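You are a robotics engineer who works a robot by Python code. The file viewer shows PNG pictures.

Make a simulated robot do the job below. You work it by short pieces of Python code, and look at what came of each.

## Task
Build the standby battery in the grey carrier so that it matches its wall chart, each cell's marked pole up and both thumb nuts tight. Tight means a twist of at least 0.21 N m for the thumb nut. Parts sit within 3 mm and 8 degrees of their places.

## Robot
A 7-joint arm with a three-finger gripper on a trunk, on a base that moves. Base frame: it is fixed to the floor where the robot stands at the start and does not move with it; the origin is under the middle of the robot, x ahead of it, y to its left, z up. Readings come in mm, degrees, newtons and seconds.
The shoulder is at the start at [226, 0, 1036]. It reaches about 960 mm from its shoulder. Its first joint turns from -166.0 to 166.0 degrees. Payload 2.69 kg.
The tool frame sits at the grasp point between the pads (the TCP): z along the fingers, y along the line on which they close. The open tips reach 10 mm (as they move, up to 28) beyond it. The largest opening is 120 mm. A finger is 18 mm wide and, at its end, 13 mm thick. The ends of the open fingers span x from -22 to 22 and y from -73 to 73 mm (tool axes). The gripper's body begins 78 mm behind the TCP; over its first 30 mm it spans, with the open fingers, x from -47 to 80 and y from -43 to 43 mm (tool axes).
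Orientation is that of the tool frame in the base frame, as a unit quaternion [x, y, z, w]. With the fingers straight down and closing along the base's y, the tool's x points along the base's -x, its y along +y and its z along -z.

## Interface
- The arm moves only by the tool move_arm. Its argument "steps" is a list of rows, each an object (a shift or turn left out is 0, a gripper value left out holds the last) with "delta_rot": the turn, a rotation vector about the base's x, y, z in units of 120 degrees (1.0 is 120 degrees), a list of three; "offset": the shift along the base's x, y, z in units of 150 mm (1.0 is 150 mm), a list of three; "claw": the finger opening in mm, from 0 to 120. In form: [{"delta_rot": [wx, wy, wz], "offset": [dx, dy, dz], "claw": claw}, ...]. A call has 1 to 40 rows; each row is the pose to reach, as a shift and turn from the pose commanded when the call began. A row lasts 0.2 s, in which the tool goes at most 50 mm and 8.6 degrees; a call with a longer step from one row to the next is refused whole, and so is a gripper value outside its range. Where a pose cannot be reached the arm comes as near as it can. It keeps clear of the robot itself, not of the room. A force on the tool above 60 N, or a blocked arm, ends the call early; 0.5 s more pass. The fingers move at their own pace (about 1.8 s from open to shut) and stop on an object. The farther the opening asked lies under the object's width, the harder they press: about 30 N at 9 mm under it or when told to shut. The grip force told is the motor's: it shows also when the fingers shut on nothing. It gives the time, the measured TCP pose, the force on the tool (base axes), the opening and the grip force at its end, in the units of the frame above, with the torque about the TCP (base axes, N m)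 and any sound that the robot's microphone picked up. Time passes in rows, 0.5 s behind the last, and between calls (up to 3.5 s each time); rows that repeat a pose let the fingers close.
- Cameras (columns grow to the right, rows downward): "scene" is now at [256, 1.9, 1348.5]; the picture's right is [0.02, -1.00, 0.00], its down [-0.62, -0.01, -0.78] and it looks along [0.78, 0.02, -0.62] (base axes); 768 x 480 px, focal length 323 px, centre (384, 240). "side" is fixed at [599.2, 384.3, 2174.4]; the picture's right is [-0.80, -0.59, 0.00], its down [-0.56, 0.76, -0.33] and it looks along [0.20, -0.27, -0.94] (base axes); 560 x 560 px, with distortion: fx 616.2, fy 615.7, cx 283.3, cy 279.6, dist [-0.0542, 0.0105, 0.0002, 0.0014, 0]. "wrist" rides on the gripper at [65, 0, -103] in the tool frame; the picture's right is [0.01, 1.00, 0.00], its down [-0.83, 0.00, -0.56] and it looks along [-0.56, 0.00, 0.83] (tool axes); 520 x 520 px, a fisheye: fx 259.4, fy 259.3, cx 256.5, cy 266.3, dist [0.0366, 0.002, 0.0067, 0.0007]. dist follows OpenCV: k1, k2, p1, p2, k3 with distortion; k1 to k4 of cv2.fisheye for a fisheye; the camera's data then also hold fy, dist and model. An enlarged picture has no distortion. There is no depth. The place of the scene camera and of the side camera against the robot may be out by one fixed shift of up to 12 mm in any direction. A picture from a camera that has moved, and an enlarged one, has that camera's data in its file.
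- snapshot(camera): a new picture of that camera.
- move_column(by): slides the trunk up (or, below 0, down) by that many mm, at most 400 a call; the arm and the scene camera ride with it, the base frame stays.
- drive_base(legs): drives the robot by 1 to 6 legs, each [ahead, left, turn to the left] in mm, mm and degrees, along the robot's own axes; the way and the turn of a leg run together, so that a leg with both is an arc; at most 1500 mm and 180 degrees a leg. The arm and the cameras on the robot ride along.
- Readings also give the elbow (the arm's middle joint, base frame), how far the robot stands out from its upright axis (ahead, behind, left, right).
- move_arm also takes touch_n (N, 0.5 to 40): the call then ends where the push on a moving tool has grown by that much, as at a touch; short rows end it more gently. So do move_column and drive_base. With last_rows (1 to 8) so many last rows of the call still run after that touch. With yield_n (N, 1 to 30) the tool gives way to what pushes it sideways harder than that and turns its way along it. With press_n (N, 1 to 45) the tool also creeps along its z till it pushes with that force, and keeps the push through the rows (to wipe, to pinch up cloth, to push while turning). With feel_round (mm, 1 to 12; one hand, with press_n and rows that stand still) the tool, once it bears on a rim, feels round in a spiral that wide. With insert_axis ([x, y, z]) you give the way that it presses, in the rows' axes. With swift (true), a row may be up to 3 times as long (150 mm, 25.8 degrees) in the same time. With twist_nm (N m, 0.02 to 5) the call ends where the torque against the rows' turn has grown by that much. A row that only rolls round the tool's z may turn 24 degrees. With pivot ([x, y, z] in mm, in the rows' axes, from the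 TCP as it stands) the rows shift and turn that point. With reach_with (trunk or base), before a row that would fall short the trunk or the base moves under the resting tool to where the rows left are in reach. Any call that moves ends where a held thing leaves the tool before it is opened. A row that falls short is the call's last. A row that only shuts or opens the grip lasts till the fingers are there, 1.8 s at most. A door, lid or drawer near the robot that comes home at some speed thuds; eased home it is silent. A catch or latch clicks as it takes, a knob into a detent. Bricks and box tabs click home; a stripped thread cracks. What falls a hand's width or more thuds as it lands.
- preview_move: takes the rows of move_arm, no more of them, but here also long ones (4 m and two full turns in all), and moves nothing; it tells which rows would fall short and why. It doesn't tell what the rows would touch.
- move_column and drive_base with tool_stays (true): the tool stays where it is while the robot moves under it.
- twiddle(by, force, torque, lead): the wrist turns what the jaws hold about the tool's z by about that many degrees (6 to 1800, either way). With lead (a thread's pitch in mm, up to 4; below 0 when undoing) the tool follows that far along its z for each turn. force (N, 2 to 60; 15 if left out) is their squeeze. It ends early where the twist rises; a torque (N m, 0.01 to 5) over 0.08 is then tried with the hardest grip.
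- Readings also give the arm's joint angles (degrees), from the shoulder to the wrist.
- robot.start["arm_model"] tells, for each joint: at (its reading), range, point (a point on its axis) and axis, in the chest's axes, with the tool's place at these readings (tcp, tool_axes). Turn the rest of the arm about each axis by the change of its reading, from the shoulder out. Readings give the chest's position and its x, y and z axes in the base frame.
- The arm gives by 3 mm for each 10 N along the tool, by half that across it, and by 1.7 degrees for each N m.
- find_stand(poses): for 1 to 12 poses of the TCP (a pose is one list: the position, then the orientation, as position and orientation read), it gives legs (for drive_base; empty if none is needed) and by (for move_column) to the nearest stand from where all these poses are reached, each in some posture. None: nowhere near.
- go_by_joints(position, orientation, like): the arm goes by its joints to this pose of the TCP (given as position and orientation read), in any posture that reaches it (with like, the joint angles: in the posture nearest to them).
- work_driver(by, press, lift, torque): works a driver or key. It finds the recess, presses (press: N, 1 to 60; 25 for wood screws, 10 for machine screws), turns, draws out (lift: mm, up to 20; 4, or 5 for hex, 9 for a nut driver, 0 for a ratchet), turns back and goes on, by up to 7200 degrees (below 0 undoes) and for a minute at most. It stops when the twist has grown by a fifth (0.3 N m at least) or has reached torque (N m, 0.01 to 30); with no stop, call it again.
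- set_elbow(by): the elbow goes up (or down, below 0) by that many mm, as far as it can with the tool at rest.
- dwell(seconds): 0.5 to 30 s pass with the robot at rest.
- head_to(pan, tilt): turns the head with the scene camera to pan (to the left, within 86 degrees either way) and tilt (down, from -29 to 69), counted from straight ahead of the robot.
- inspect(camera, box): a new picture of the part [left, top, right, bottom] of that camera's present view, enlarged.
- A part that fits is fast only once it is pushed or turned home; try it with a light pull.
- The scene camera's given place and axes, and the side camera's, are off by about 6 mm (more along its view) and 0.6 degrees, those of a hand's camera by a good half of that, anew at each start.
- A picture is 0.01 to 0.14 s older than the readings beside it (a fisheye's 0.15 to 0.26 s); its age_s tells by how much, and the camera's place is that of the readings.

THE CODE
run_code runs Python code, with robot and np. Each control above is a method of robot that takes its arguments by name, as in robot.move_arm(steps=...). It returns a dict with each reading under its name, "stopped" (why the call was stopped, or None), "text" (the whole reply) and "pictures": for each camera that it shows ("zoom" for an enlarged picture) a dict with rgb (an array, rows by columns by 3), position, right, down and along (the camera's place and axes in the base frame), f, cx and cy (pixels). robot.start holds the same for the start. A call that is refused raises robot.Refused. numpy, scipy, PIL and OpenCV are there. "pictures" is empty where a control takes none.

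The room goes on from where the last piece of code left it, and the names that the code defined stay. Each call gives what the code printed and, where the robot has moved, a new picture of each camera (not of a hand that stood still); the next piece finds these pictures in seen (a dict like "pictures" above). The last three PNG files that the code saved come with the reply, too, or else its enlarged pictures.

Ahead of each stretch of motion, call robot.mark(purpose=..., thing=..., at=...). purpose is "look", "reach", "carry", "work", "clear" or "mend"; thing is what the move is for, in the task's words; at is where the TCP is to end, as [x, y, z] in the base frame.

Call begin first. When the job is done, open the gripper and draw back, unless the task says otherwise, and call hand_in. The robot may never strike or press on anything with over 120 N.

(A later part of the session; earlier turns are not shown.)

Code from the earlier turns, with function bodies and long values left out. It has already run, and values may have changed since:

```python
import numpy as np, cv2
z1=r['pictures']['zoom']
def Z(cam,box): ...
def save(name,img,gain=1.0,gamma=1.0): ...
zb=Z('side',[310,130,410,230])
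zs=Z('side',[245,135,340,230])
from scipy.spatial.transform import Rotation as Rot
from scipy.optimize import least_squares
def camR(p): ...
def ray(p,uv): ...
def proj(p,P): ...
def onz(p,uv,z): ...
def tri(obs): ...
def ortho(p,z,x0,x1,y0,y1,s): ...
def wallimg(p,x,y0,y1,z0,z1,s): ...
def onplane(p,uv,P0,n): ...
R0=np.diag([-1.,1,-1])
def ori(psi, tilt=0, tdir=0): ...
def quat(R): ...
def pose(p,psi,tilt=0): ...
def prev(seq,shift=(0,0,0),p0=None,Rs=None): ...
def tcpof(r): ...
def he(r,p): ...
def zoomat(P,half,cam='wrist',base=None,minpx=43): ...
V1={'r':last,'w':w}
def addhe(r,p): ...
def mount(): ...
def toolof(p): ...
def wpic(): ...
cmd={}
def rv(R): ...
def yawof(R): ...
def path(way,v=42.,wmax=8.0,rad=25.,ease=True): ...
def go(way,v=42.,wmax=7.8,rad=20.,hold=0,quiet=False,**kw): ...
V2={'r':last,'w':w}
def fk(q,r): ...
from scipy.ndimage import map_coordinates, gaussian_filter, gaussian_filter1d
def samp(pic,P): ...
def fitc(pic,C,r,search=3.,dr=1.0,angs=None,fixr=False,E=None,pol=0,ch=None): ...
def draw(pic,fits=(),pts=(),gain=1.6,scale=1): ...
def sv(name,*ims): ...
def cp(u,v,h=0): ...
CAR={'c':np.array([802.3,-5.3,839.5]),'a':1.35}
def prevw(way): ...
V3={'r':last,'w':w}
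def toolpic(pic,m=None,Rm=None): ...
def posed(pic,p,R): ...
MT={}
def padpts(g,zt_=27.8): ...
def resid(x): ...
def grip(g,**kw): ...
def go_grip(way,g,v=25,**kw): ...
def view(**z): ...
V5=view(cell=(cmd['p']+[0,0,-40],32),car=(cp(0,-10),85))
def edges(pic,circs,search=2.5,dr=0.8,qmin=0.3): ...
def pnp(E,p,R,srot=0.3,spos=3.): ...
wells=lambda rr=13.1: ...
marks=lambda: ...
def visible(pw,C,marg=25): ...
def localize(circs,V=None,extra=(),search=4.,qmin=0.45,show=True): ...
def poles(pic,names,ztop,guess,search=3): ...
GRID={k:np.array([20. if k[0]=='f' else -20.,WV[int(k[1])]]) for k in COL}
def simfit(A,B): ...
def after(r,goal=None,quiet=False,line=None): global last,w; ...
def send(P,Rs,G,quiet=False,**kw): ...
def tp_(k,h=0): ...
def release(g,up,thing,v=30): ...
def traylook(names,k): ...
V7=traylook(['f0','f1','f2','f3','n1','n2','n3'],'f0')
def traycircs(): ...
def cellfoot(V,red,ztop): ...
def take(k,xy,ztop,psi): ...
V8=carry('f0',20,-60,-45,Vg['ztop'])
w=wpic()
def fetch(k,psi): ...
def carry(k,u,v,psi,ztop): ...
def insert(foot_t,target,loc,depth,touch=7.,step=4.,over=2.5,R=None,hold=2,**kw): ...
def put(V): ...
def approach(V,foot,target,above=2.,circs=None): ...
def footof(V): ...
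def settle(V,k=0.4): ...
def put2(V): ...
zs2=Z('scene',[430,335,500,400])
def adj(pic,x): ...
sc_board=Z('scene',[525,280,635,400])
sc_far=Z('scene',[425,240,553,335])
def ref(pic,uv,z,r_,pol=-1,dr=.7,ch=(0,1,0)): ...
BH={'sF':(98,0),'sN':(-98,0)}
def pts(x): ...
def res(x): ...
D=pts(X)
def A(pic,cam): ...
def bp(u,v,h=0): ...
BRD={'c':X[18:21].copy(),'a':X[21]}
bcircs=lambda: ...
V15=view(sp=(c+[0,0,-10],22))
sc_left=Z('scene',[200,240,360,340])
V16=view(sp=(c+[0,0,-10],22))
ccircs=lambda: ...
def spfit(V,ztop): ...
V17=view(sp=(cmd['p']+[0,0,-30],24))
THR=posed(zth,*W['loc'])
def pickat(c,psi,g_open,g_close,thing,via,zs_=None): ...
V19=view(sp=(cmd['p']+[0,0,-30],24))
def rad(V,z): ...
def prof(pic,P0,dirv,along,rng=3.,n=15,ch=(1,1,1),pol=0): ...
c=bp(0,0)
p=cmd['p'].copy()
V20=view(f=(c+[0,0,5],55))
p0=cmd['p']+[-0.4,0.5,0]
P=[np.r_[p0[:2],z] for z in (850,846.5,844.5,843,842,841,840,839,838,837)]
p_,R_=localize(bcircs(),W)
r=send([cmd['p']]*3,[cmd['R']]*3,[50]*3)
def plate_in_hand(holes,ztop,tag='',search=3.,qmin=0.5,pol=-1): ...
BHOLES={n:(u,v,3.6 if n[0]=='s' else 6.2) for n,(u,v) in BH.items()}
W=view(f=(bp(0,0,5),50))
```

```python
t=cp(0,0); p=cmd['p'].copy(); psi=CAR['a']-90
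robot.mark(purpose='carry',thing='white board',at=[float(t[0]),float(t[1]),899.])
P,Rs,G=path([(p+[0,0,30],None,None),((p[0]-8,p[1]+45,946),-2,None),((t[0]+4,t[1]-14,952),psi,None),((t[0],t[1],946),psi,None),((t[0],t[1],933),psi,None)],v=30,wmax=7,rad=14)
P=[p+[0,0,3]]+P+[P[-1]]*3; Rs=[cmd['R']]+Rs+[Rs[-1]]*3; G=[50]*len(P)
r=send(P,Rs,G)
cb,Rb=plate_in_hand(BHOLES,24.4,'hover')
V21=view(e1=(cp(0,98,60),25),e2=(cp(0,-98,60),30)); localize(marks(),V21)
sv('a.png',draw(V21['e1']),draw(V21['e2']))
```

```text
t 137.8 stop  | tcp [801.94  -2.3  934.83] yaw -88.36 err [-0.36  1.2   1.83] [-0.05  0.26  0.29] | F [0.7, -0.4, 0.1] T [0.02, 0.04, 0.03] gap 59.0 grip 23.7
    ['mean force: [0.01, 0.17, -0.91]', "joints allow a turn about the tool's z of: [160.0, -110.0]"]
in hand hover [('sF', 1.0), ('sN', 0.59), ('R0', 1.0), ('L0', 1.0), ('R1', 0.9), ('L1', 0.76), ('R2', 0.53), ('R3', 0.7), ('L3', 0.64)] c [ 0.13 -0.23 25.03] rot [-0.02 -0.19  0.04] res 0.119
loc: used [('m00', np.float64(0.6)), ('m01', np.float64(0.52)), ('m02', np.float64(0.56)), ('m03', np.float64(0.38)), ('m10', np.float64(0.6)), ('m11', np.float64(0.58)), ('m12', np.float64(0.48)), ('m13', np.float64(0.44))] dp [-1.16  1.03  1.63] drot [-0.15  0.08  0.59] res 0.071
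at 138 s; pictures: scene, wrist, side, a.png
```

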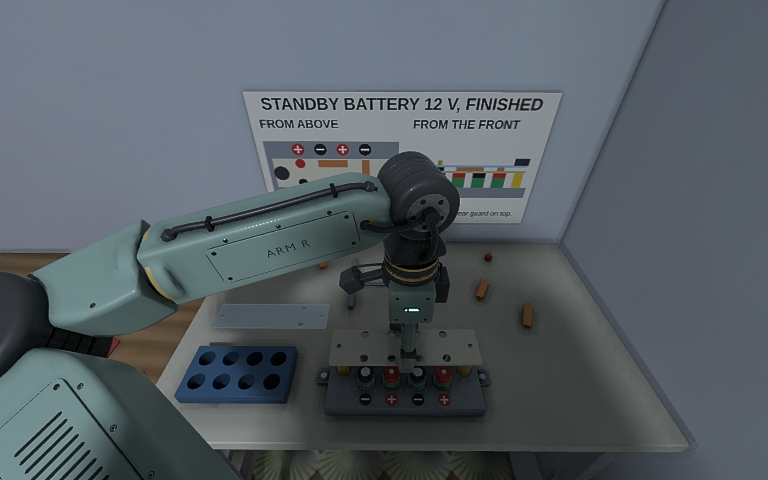

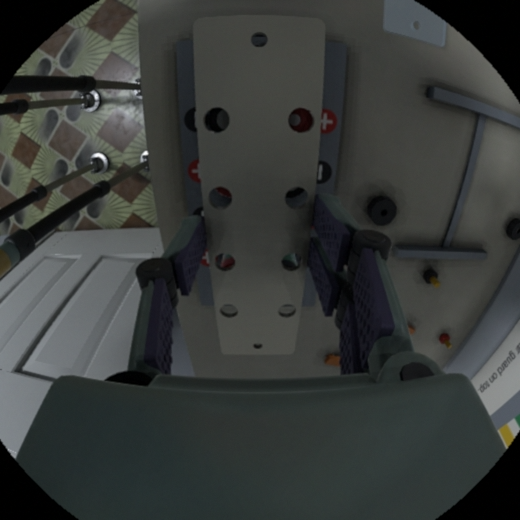

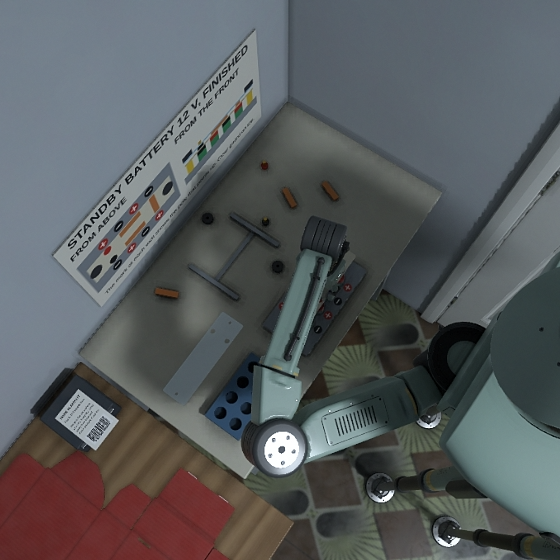

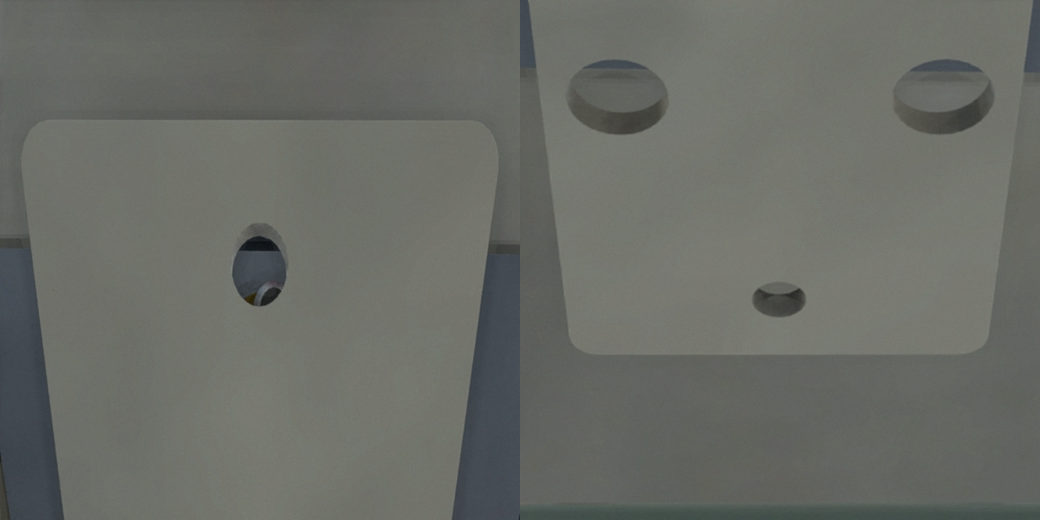

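```python
def hOnAxis(pic,uv,C):
    d=ray(pic,uv)[0]; o=pic['position']; s=((C[:2]-o[:2])@d[:2])/(d[:2]@d[:2]); P=o+s*d; return P[2]-CAR['c'][2],P[:2]-C[:2]
print(hOnAxis(THR,(269,360),cp(0,98)))
for h in (62,63,64,65):
    f=fitc(THR,onz(THR,(269,360),839.5+h)[0],2.1,search=.5,dr=.5); print(h,f['c']-cp(0,98),f['r'],f['q'])
print('scene R',hOnAxis(A(zs2,'scene'),(416,110),cp(0,-98)))
q=posed(V21['e1'],*V21['loc'])
ring=lambda C,r_:[np.array(C)+[r_*np.cos(a_),r_*np.sin(a_),0] for a_ in np.arange(0,6.28,.2)]
p_,R_=V21['loc']; cb0=np.array([0.36,-0.2,24.44]); Rb0=Rot.from_rotvec(np.radians([0.03,0.1,0.04])).as_matrix()@R0
hl=p_+R_@(cb0+Rb0@[-98,0,0]); hr=p_+R_@(cb0+Rb0@[98,0,0]); print(hl-cp(0,98),hr-cp(0,-98))
ze=zoomat(cp(0,98,66),10,base=posed(w,*V21['loc'])); q=posed(ze,*V21['loc'])
zsc=Z('scene',[320,320,490,400])
sv('a.png',draw(q,pts=[ring(hl,3.6),ring(cp(0,98,63),2.1)],gain=2.5,scale=2)); sv('b.png',draw(A(zsc,'scene'),pts=[ring(hl,3.6),ring(hr,3.6)],scale=2))
```

```text
(np.float64(60.672391937982184), array([0.16, 0.05]))
62 [-0.1   0.89 62.  ] 1.9779325867241009 0.7666666666666667
63 [-0.33  1.58 63.  ] 1.9552841950301565 0.7666666666666667
64 [-0.55  2.28 64.  ] 1.9311276083711493 0.7666666666666667
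65 [-0.77  2.98 65.  ] 1.9099683452486251 0.7666666666666667
scene R (np.float64(59.97760440334173), array([0.09, 0.2 ]))
[-2.34  1.29 70.61] [-0.47  1.34 70.78]
at 138 s; pictures: a.png, b.png
```

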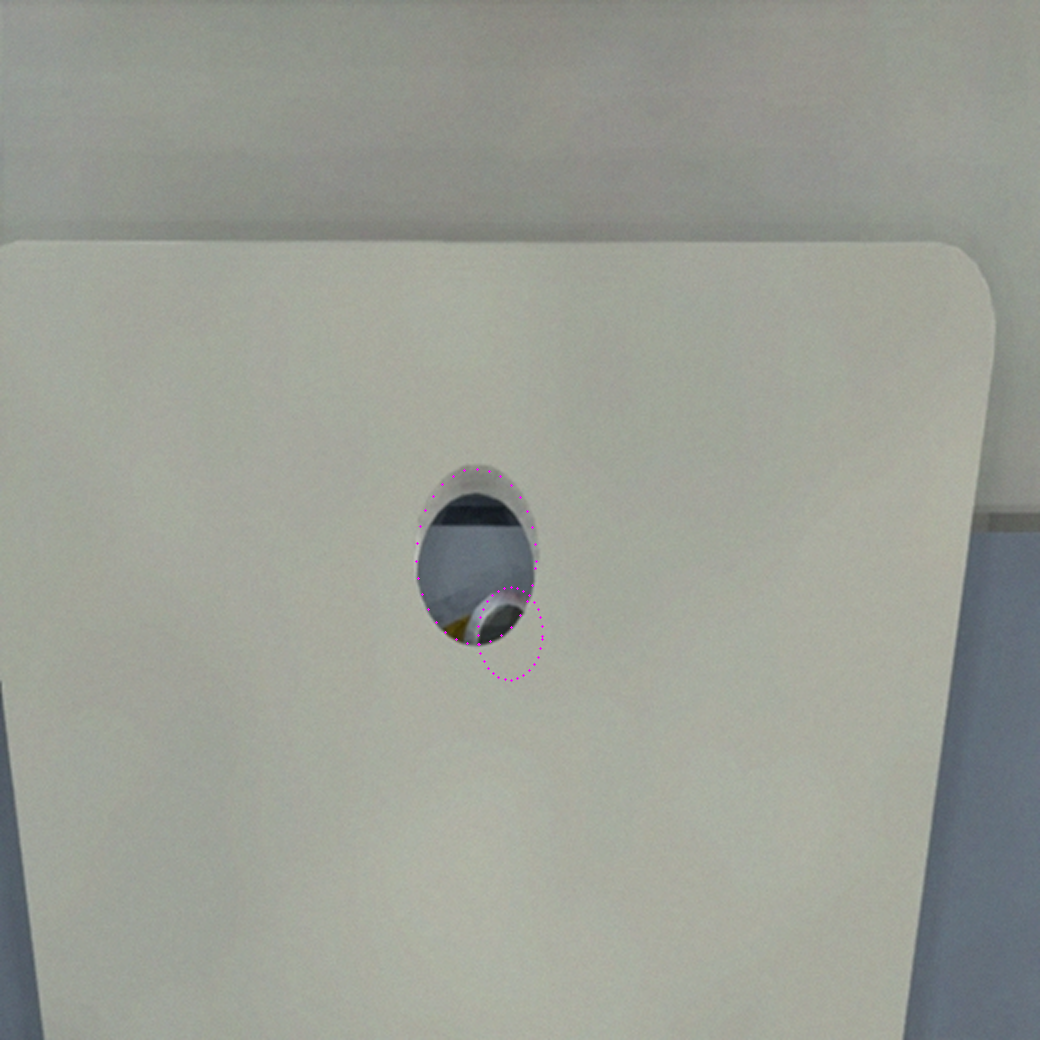

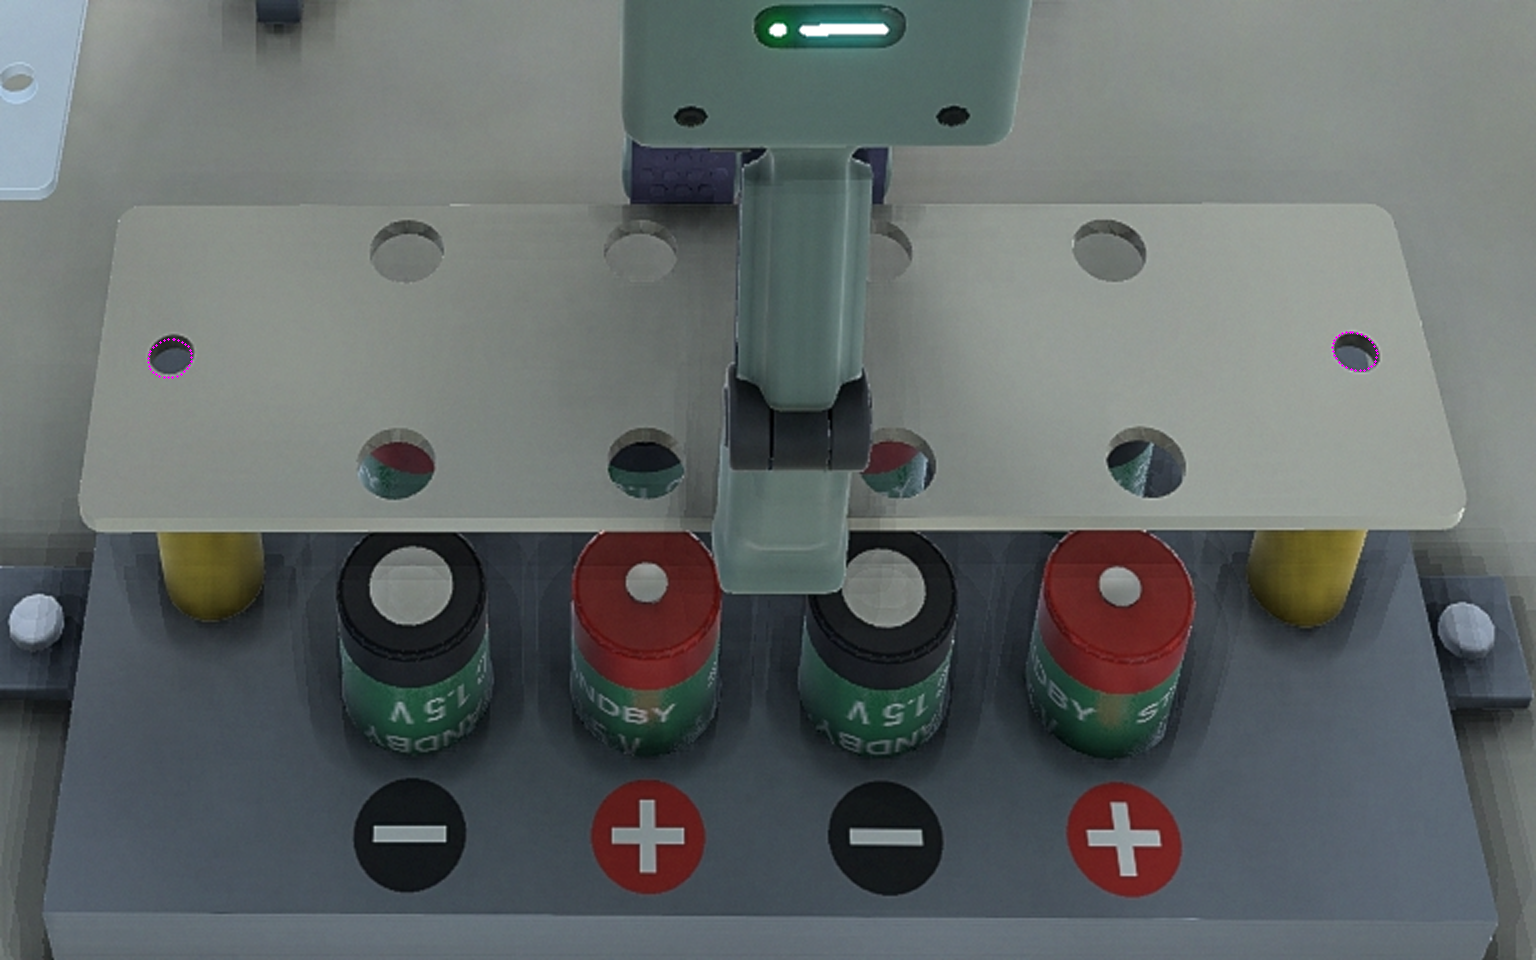

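```python
STUDH=60.5
def plate_err(V,cb,Rb,sl=-98):
    p_,R_=V['loc']; hl=p_+R_@(cb+Rb@[sl,0,0])-cp(0,98); hr=p_+R_@(cb+Rb@[-sl,0,0])-cp(0,-98)
    yaw=np.degrees((hr[0]-hl[0])/196); print('left',hl,'right',hr,'yaw err %.2f'%yaw); return (hl+hr)/2,yaw
q=cmd['p']+[0.9,-0.9,-4.3]; R=ori(yawof(cmd['R'])-0.42)
r=send([q+[0,0,2],q,q,q],[R]*4,[50]*4)
V22=view(); localize(marks(),V22); e,yw=plate_err(V22,cb0,Rb0)
ze=zoomat(cp(0,98,62),10,base=posed(w,*V22['loc'])); zsc=Z('scene',[320,320,490,400]); q=A(zsc,'scene')
for v in (98,-98):
    f=fitc(q,cp(0,v,e[2]),3.6,search=2.5,dr=.5,fixr=True,pol=-1,ch=[0,1,0]); print('scene',f['c']-cp(0,v),f['q'])
sv('a.png',draw(ze,gain=2.5))
```

```text
t 138.7 stop  | tcp [801.68  -3.86 930.1 ] yaw -88.77 err [-1.52  0.54  1.4 ] [-0.    0.19  0.3 ] | F [1.1, 0.3, -0.4] T [0.0, -0.03, 0.03] gap 59.0 grip 24.1
    ['mean force: [-0.13, 0.02, -0.24]', "joints allow a turn about the tool's z of: [160.0, -110.0]"]
loc: used [('m00', np.float64(0.63)), ('m01', np.float64(0.6)), ('m02', np.float64(0.6)), ('m03', np.float64(0.44)), ('m10', np.float64(0.61)), ('m11', np.float64(0.58)), ('m12', np.float64(0.52)), ('m13', np.float64(0.47))] dp [-0.4   0.55  1.13] drot [0.02 0.4  0.48] res 0.062
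left [ 0.08  0.01 66.1 ] right [ 0.15  0.01 65.68] yaw err 0.02
scene [ 0.36  0.08 65.89] 1.0
scene [-0.29  0.   65.89] 0.9888888888888889
at 139 s; pictures: scene, wrist, side, a.png
```

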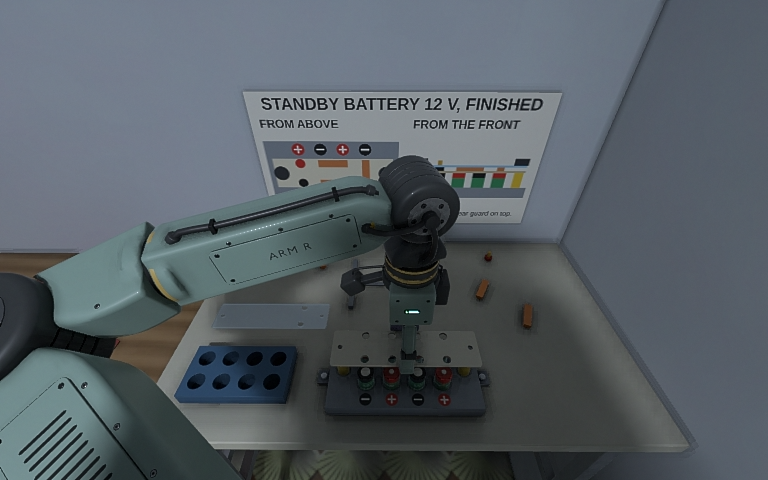

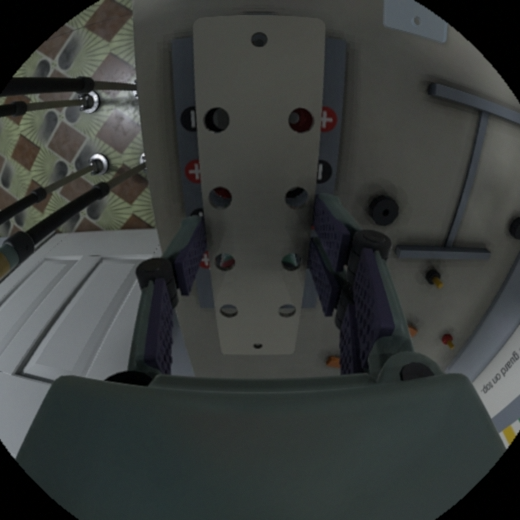

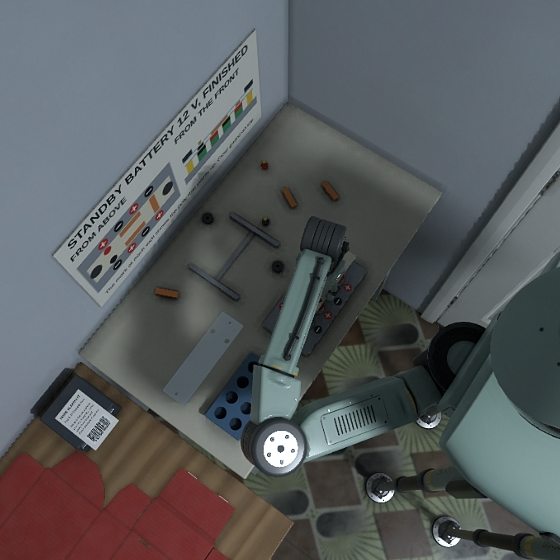

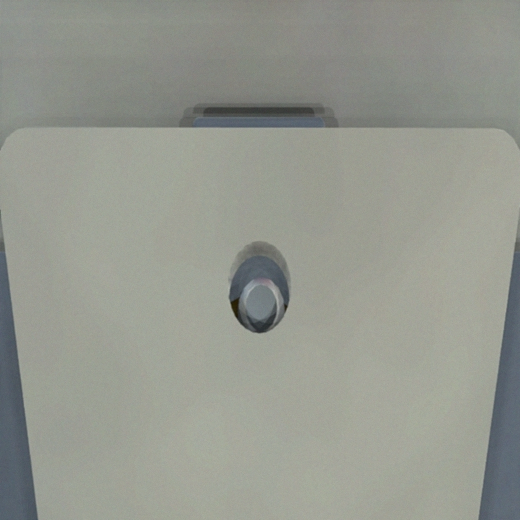

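```python
p0=cmd['p']+[-0.2,0.15,0]
P=[p0+[0,0,-z] for z in (1.5,3,4.5,6,8,11,15,19,23,26.5,29,30.5,31.3,31.3,31.3)]
r=send(P,[cmd['R']]*len(P),[50]*len(P),touch_n=4)
V23=view(); localize(marks(),V23); e,yw=plate_err(V23,cb0,Rb0)
zsc=Z('scene',[320,325,490,405]); sv('a.png',draw(zsc,scale=2))
```

```text
t 141.9 stop stopped in row 13: the force on the tool changed by as much  | tcp [802.9   -4.76 900.49] yaw -88.75 err [-0.1  -0.51  0.  ] [0.01 0.18 0.32] | F [0.1, 0.5, -0.5] T [0.01, -0.01, -0.01] gap 59.0 grip 24.1
    ["joints allow a turn about the tool's z of: [160.0, -160.0]"]
loc: used [('m00', np.float64(0.8)), ('m01', np.float64(0.92)), ('m02', np.float64(0.46)), ('m03', np.float64(0.63)), ('m10', np.float64(0.86)), ('m11', np.float64(0.79)), ('m12', np.float64(0.41)), ('m13', np.float64(0.38))] dp [ 0.   -0.02 -0.55] drot [-0.11  0.18  0.47] res 0.057
left [ 0.4  -0.46 35.99] right [ 0.43 -0.46 36.01] yaw err 0.01
at 142 s; pictures: scene, wrist, side, a.png
```

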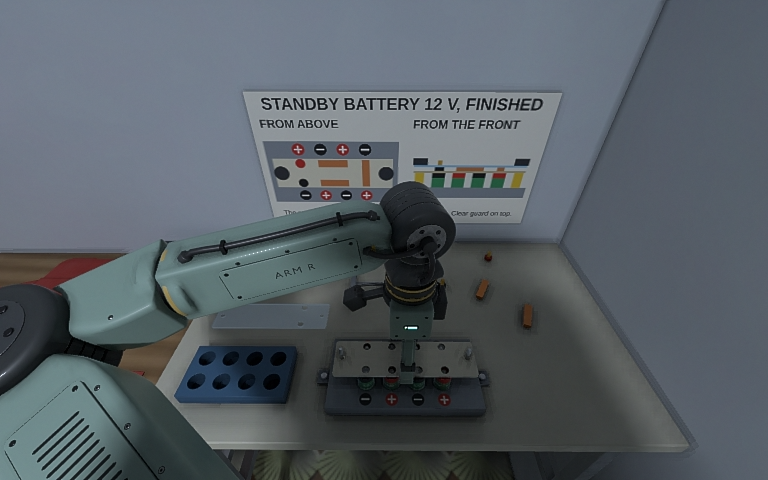

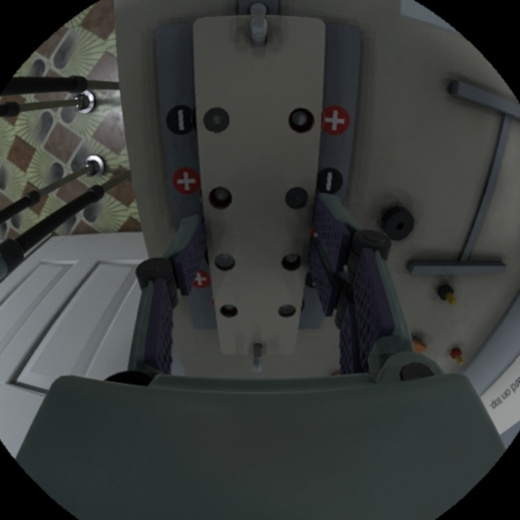

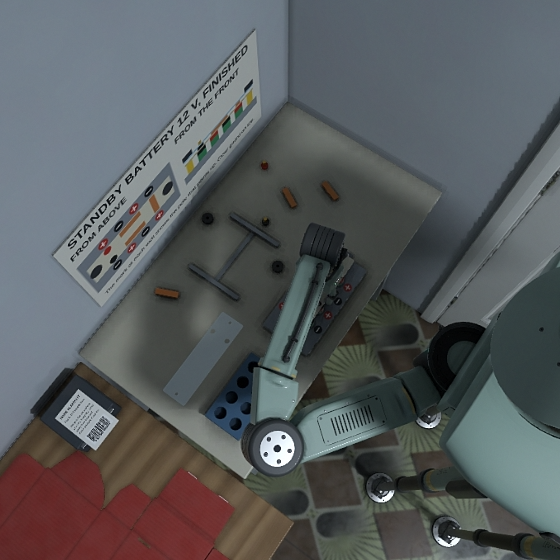

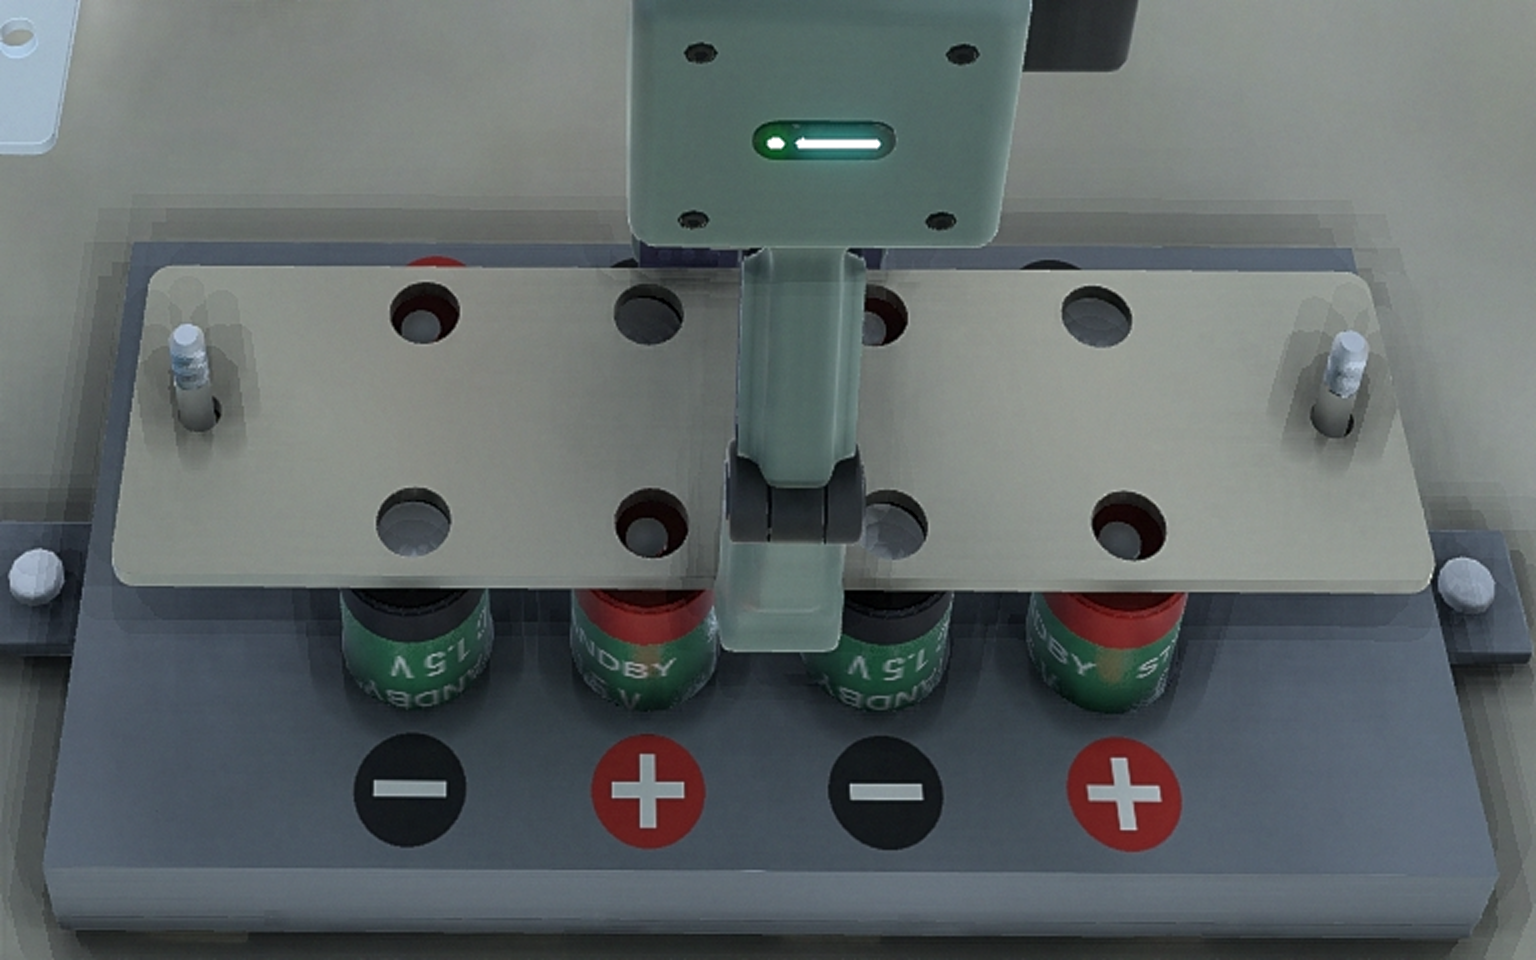

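```python
STR={}
for n,ps,us,pd,ud in (('s1',sc_board,[(162,97),(191,102),(189,181),(156,176)],zb,[(64,305),(88,285),(160,373),(136,390)]),
   ('s2',sc_far,[(352,199),(384,207),(351,290),(317,280)],zs,[(220,323),(246,309),(304,412),(277,425)]),
   ('s3',sc_left,[(551,62),(578,55),(606,121),(578,128)],z1,[(370,501),(376,478),(455,495),(448,518)])):
    T=[tri([(A(ps,'scene'),a),(A(pd,'side'),b)]) for a,b in zip(us,ud)]; Q=np.array([t[0] for t in T]); print(n,Q,[t[1] for t in T])
    d=(Q[0]+Q[1]-Q[2]-Q[3])/2; STR[n]={'c':Q.mean(0),'a':float(np.degrees(np.arctan2(d[1],d[0])))}; print(STR[n],np.linalg.norm(d),np.linalg.norm(Q[0]-Q[1]))
za=Z('scene',[505,295,550,335]); zb_=Z('scene',[425,268,460,298]); zc2=Z('scene',[300,245,345,275])
sv('a.png',draw(za,gain=2),draw(zb_,gain=2)); sv('b.png',draw(zc2,gain=2))
pl=posed(w,*V23['loc']); sv('c.png',draw(zoomat(D['black']+[0,0,-14],15,base=pl),gain=2.5),draw(zoomat(D['red']+[0,0,-14],15,base=pl),gain=2.5),draw(zoomat(D['nutNear']+[0,0,-5],20,base=pl),gain=2.5))
```

```text
s1 [[ 959.82 -251.65  826.68]
 [ 956.99 -265.59  826.71]
 [ 906.39 -247.41  829.33]
 [ 910.53 -234.54  827.41]] [[0.5, 0.5], [0.2, 0.2], [0.1, 0.1], [0.7, 0.7]]
{'c': array([ 933.43, -249.8 ,  827.53]), 'a': -19.46238798203924} 52.99387266937721 14.216672440585564
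s2 [[1027.45 -182.22  827.75]
 [1022.66 -194.37  827.83]
 [ 975.72 -170.54  826.92]
 [ 981.01 -158.41  827.03]] [[0.3, 0.3], [0.3, 0.3], [0.3, 0.3], [0.5, 0.5]]
{'c': array([1001.71, -176.38,  827.38]), 'a': -27.03077812291594} 52.4204260245119 13.060950222812979
s3 [[1104.92  203.1   827.37]
 [1111.24  189.54  827.79]
 [1061.01  167.34  829.29]
 [1055.72  181.11  828.29]] [[0.4, 0.4], [0.9, 0.9], [0.3, 0.3], [1.1, 1.1]]
{'c': array([1083.22,  185.27,  828.18]), 'a': 23.961705833586294} 54.41518760418576 14.966910934713763
at 142 s; pictures: a.png, b.png, c.png
```

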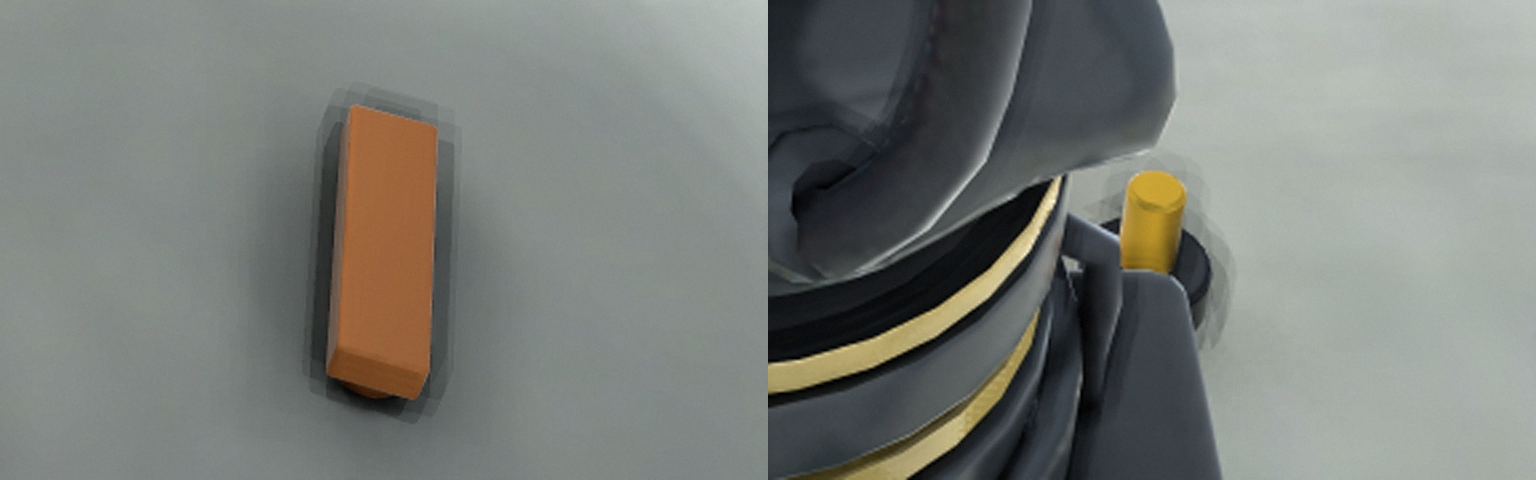

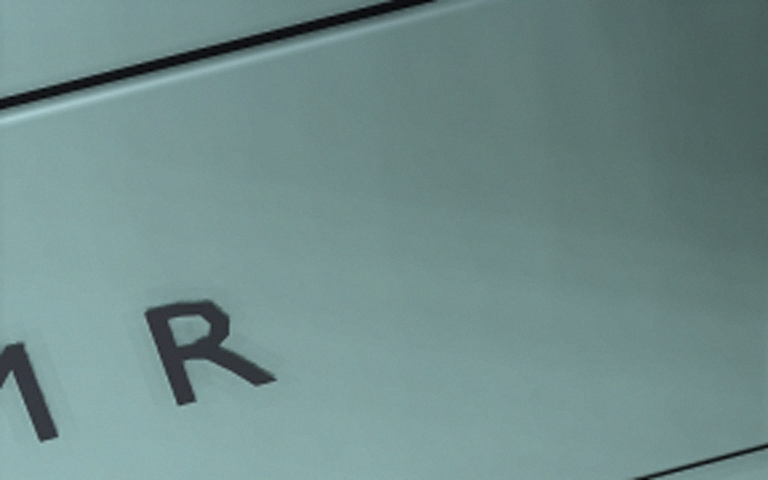

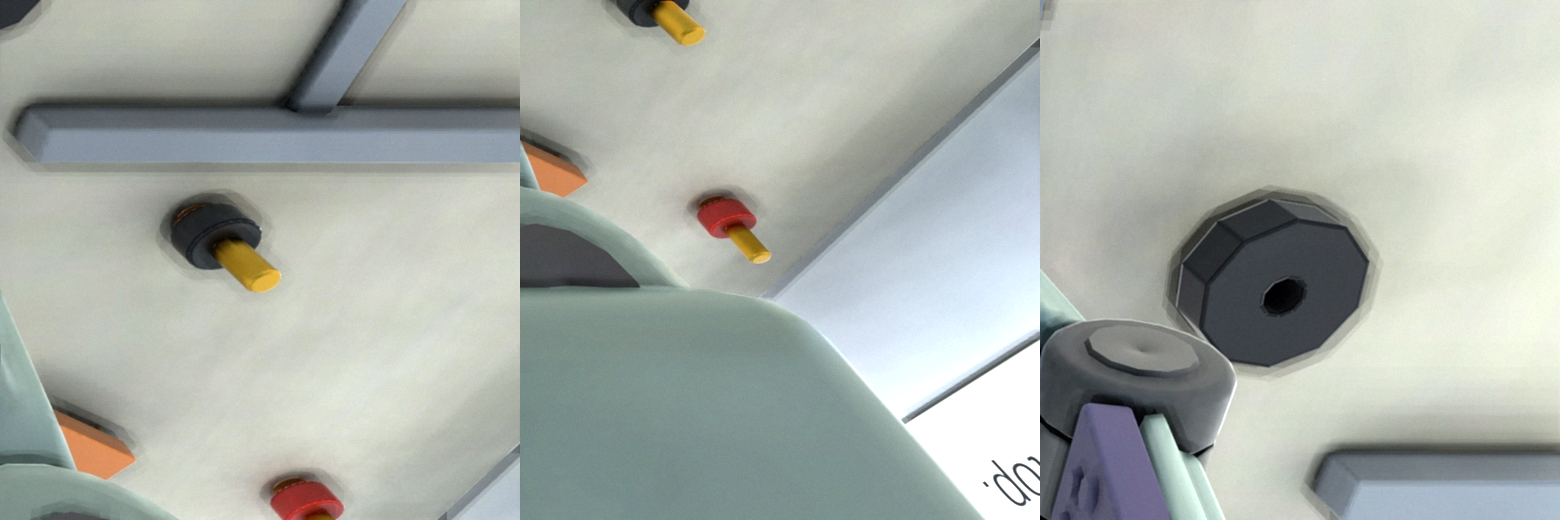

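```python
for n,V in (('V2',V2),('V3',V3),('V5',V5),('V7',V7),('V8',V8),('V15',V15),('V16',V16),('V17',V17),('V19',V19),('V20',V20),('V21',V21)):
    r_=V['r']; t=np.array(r_['position']); e=np.array(r_['elbow']); b=r_['robot x, y, heading']; so=r_['stands out']
    h=np.radians(0.26); tx=(t[0]-262)*np.cos(h)+(t[1]-21)*np.sin(h); ty=-(t[0]-262)*np.sin(h)+(t[1]-21)*np.cos(h)
    print(n,'yaw %.0f'%yawof(V['cmd'][1]),'forearm %.0f'%np.degrees(np.arctan2(t[1]-e[1],t[0]-e[0])),'ahead beyond tcp %.0f'%(so[0]-tx),'right %.0f'%(so[3]+ty),'gap',r_['finger_gap'],b)
from scipy.spatial import ConvexHull
def boxpts(c,R,dim):
    L,Wd,H=dim; out=[]; ch_=0.5
    for sx in (1,-1):
        for sy in (1,-1):
            for z,sz in ((0,1),(-H,-1)):
                out+= [(sx*(L/2-ch_),sy*(Wd/2-ch_*.3),z-sz*ch_*.3),(sx*(L/2-ch_*.3),sy*(Wd/2-ch_),z-sz*ch_*.3),(sx*(L/2-ch_*.3),sy*(Wd/2-ch_*.3),z-sz*ch_)]
    return c+np.array(out)@R.T
def silh(pic,P,rng,ch=(1,0,-1)):
    uv=proj(pic,P); hv=ConvexHull(uv).vertices; S=[]; k=pic['f']/np.linalg.norm(P[0]-pic['position'])
    im=pic['rgb'].astype(np.float32); im=(im@np.array(ch,np.float32))/(im.sum(-1)+20)
    for i,j in zip(hv,np.roll(hv,-1)):
        d=uv[j]-uv[i]; L=np.linalg.norm(d)
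        if L<3*k: continue
        n=np.array([d[1],-d[0]])/L; t=np.arange(-rng*k,rng*k,.25)
        for s in np.linspace(.12,.88,int(np.clip(L/k/1.5,3,20))):
            q=uv[i]+s*d+t[:,None]*n; I=map_coordinates(im,[q[:,1]-.5,q[:,0]-.5],order=1,cval=np.nan)
            if np.isnan(I).any(): continue
            g=-gaussian_filter1d(I,5,order=1,mode='nearest'); m=g.argmax()
            if 0<m<len(t)-1 and I[:m].max()-I[m:].min()>0.12: S.append((i,j,q[m],k))
    return S
def Rz3(a): return Rot.from_euler('z',a,degrees=True).as_matrix()
def fitbox(pics,c,R,dim=(54,14,8),free=(1,1,1,0,0,1,0,0,0),rng=2.5,sig=(3,3,3,3,3,5,1,1,1)):
    free=np.array(free,bool); x=np.zeros(9); sig=np.array(sig,float)
    def mk(x): return boxpts(c+x[:3],Rot.from_rotvec(np.radians(x[3:6])).as_matrix()@R,np.array(dim)+x[6:])
    for it in range(3):
        SS=[silh(p,mk(x),rng if it==0 else 1.0) for p in pics]
        def res(y):
            z=x.copy(); z[free]=y; P=mk(z); out=[]
            for p,S in zip(pics,SS):
                uv=proj(p,P)
                for i,j,q,k in S:
                    d=uv[j]-uv[i]; out.append(((q-uv[i])@[d[1],-d[0]])/np.linalg.norm(d)/k/.12)
            return np.r_[out,y/sig[free]]
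        s=least_squares(res,x[free],loss='soft_l1'); s=least_squares(res,s.x,loss='cauchy'); x[free]=s.x
    return c+x[:3],Rot.from_rotvec(np.radians(x[3:6])).as_matrix()@R,np.array(dim)+x[6:],SS,float(np.median(np.abs(s.fun)))*.12,mk(x)
def drawbox(pic,S,P,gain=1.6):
    im=draw(pic,pts=[P],gain=gain)
    for i,j,q,k in S: cv2.circle(im,(int(q[0]),int(q[1])),1,(0,255,0),-1)
    return im
PS={'s1':[A(za,'scene'),A(zb,'side'),A(V1['small'],'w1'),posed(V15['s1'],*V15['loc'])],'s2':[A(sc_far,'scene'),A(zs,'side'),A(V1['small'],'w1'),posed(V15['s2'],*V15['loc'])],'s3':[A(sc_left,'scene'),A(z1,'side')]}
for n in STR:
    c,R,dim,SS,e,P=fitbox(PS[n],np.r_[STR[n]['c'][:2],827.4],Rz3(STR[n]['a']),free=(1,1,1,0,0,1,1,1,1) if n!='s3' else (1,1,1,0,0,1,0,0,0))
    STR[n]={'c':c,'a':rv(R)[2]}; print(n,c,rv(R)[2],dim,[len(s) for s in SS],e)
```

```text
V2 yaw 15 forearm -70 ahead beyond tcp 51 right 271 gap 74.7 [263.5, 19.0, 0.4]
V3 yaw 45 forearm -7 ahead beyond tcp 50 right 607 gap 38.7 [263.5, 19.0, 0.4]
V5 yaw 45 forearm -77 ahead beyond tcp 49 right 218 gap 24.7 [263.5, 19.0, 0.4]
V7 yaw -45 forearm -9 ahead beyond tcp 49 right 605 gap 36.9 [263.5, 19.0, 0.4]
V8 yaw -45 forearm -72 ahead beyond tcp 48 right 221 gap 24.5 [263.5, 19.0, 0.4]
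V15 yaw -40 forearm -55 ahead beyond tcp 50 right 48 gap 32.4 [263.5, 19.0, 0.4]
V16 yaw -40 forearm -55 ahead beyond tcp 51 right 48 gap 16.5 [263.5, 19.0, 0.4]
V17 yaw -75 forearm -49 ahead beyond tcp 52 right 375 gap 16.5 [263.5, 19.0, 0.4]
V19 yaw -105 forearm -81 ahead beyond tcp 48 right 179 gap 16.3 [263.5, 19.0, 0.4]
V20 yaw 1 forearm -81 ahead beyond tcp 47 right 54 gap 68.4 [263.5, 19.0, 0.4]
V21 yaw -89 forearm -68 ahead beyond tcp 50 right 279 gap 59.0 [263.5, 19.0, 0.4]
s1 [ 933.35 -250.61  826.55] -19.401602452052337 [53.81 13.42  9.67] [45, 62, 49, 75] 0.06207228364276856
s2 [1001.94 -176.68  826.97] -27.36359437153756 [53.44 13.39  9.64] [63, 60, 61, 79] 0.0704334291390021
s3 [1085.38  185.59  826.25] 24.4245150598653 [54. 14.  8.] [63, 56] 0.11623229166304208
at 142 s; pictures: none, as the robot has not moved
```

```python
cmd['p'][2]=V23['loc'][0][2]-0.3
release(70,30,'white board')
s=STR['s1']; c=np.r_[s['c'][:2],849.3]; p=cmd['p'].copy()
r=pickat(c,s['a'],30,6,'copper strap',[((p[0]+8,p[1]-10,946),-85,66),((c[0]-14,c[1]+28,935),s['a']-3,32)])
V24=view(s=(c+[0,0,-25],36))
tp=toolpic(V24['s']); c_,R_,dim,SS,e,P=fitbox([tp],np.array([0,0,22.5]),R0,dim=(53.7,13.5,8),free=(1,1,1,0,0,1,0,0,0)); print(c_,rv(R_@R0.T),e)
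sv('a.png',drawbox(tp,SS[0],P))
```

```text
t 147.4 stop  | tcp [ 932.95 -250.42  849.91] yaw -19.17 err [-0.41  0.19  0.61] [0.08 0.23 0.23] | F [0.3, -0.3, 0.1] T [0.01, 0.0, 0.05] gap 13.9 grip 23.6
    ['mean force: [-0.06, -0.28, -0.06]', "joints allow a turn about the tool's z of: [230.0, -120.0]"]
[ 0.53 -0.23 21.81] [ 0.    0.   -0.21] 0.08986551713909127
at 147 s; pictures: scene, wrist, side, a.png
```

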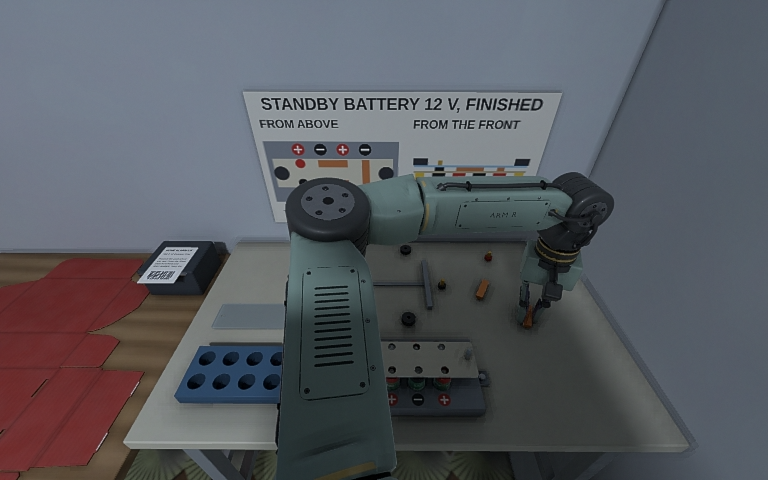

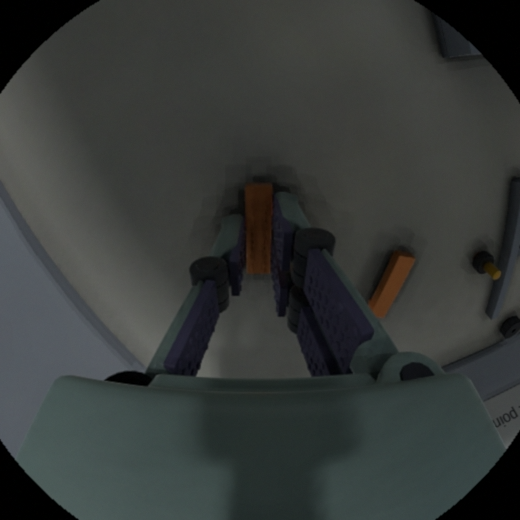

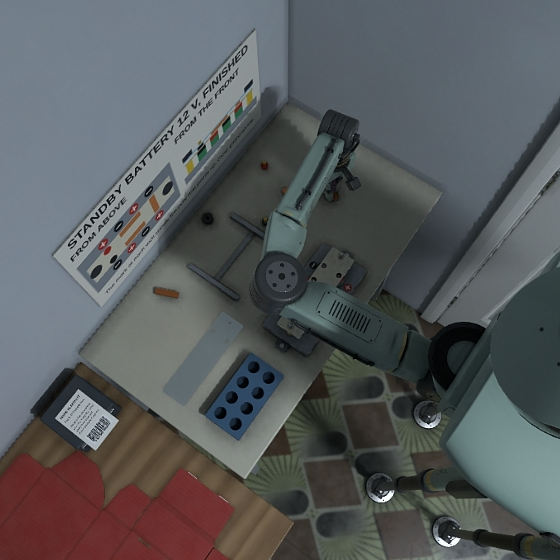

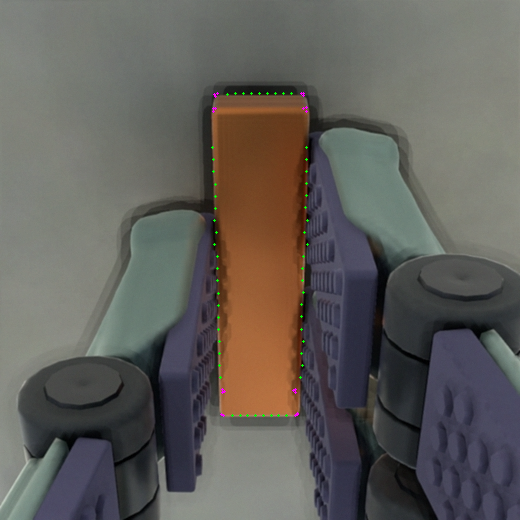

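```python
BTOP=35.5
hcircs=lambda skip=():[('h'+k,cp(*GRID[k],BTOP),6.2,-1) for k in GRID if k not in skip]
def strapfit(V,z0=22.3):
    tp=toolpic(V['s']); c_,R_,dim,SS,e,P=fitbox([tp],np.array([0,0,z0]),R0,dim=(53.9,13.7,8),free=(1,1,1,0,0,1,0,0,0),sig=(3,3,.25,3,3,5,1,1,1)); print('strap in hand',c_,rv(R_@R0.T),'res %.2f'%e)
    V['c'],V['Rs']=c_,R_; return drawbox(tp,SS[0],P)
strapfit(V24)
t=cp(0,-60,BTOP); p=cmd['p'].copy(); psi=CAR['a']-0.15
robot.mark(purpose='carry',thing='copper strap',at=[float(t[0]),float(t[1]),905.])
r=go([(p+[0,0,25],None,None),((p[0]-25,p[1]+55,942),-14,None),((t[0]+22,t[1]-8,946),psi,None),((t[0],t[1],936),psi,None),((t[0],t[1],914),psi,None)],v=34,rad=14,hold=3)
V25=view(s=(cmd['p']+[0,0,-28],38)); localize(hcircs(['f3','n3']),V25); W={}; localize(marks(),W)
im=strapfit(V25); sv('a.png',im)
zsc=Z('scene',[400,325,485,385]); sv('b.png',draw(zsc,gain=2))
```

```text
strap in hand [ 0.32 -0.13 22.26] [ 0.    0.   -0.22] res 0.09
t 150.3 stop  | tcp [801.47 -63.68 913.28] yaw 1.23 err [-2.25 -0.19 -0.72] [0.09 0.03 0.03] | F [0.5, -0.5, 0.4] T [-0.02, 0.0, -0.02] gap 13.9 grip 23.1
    ['mean force: [-0.16, -0.26, -0.68]', "joints allow a turn about the tool's z of: [260.0, -90.0]"]
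loc: used [('hf0', np.float64(0.99)), ('hf1', np.float64(1.0)), ('hf2', np.float64(0.44)), ('hn0', np.float64(1.0)), ('hn1', np.float64(0.97)), ('hn2', np.float64(0.96))] dp [-2.09  1.21 -1.55] drot [ 0.13 -0.07  0.22] res 0.066
loc: used [('m00', np.float64(1.0)), ('m01', np.float64(1.0)), ('m02', np.float64(1.0)), ('m03', np.float64(1.0)), ('m10', np.float64(0.48)), ('m11', np.float64(0.47)), ('m12', np.float64(0.46)), ('m13', np.float64(0.44))] dp [-1.85  0.65 -1.56] drot [ 0.35 -0.16  0.21] res 0.071
strap in hand [ 0.24 -0.13 22.31] [ 0.    0.   -0.26] res 0.08
at 150 s; pictures: scene, wrist, side, a.png, b.png
```

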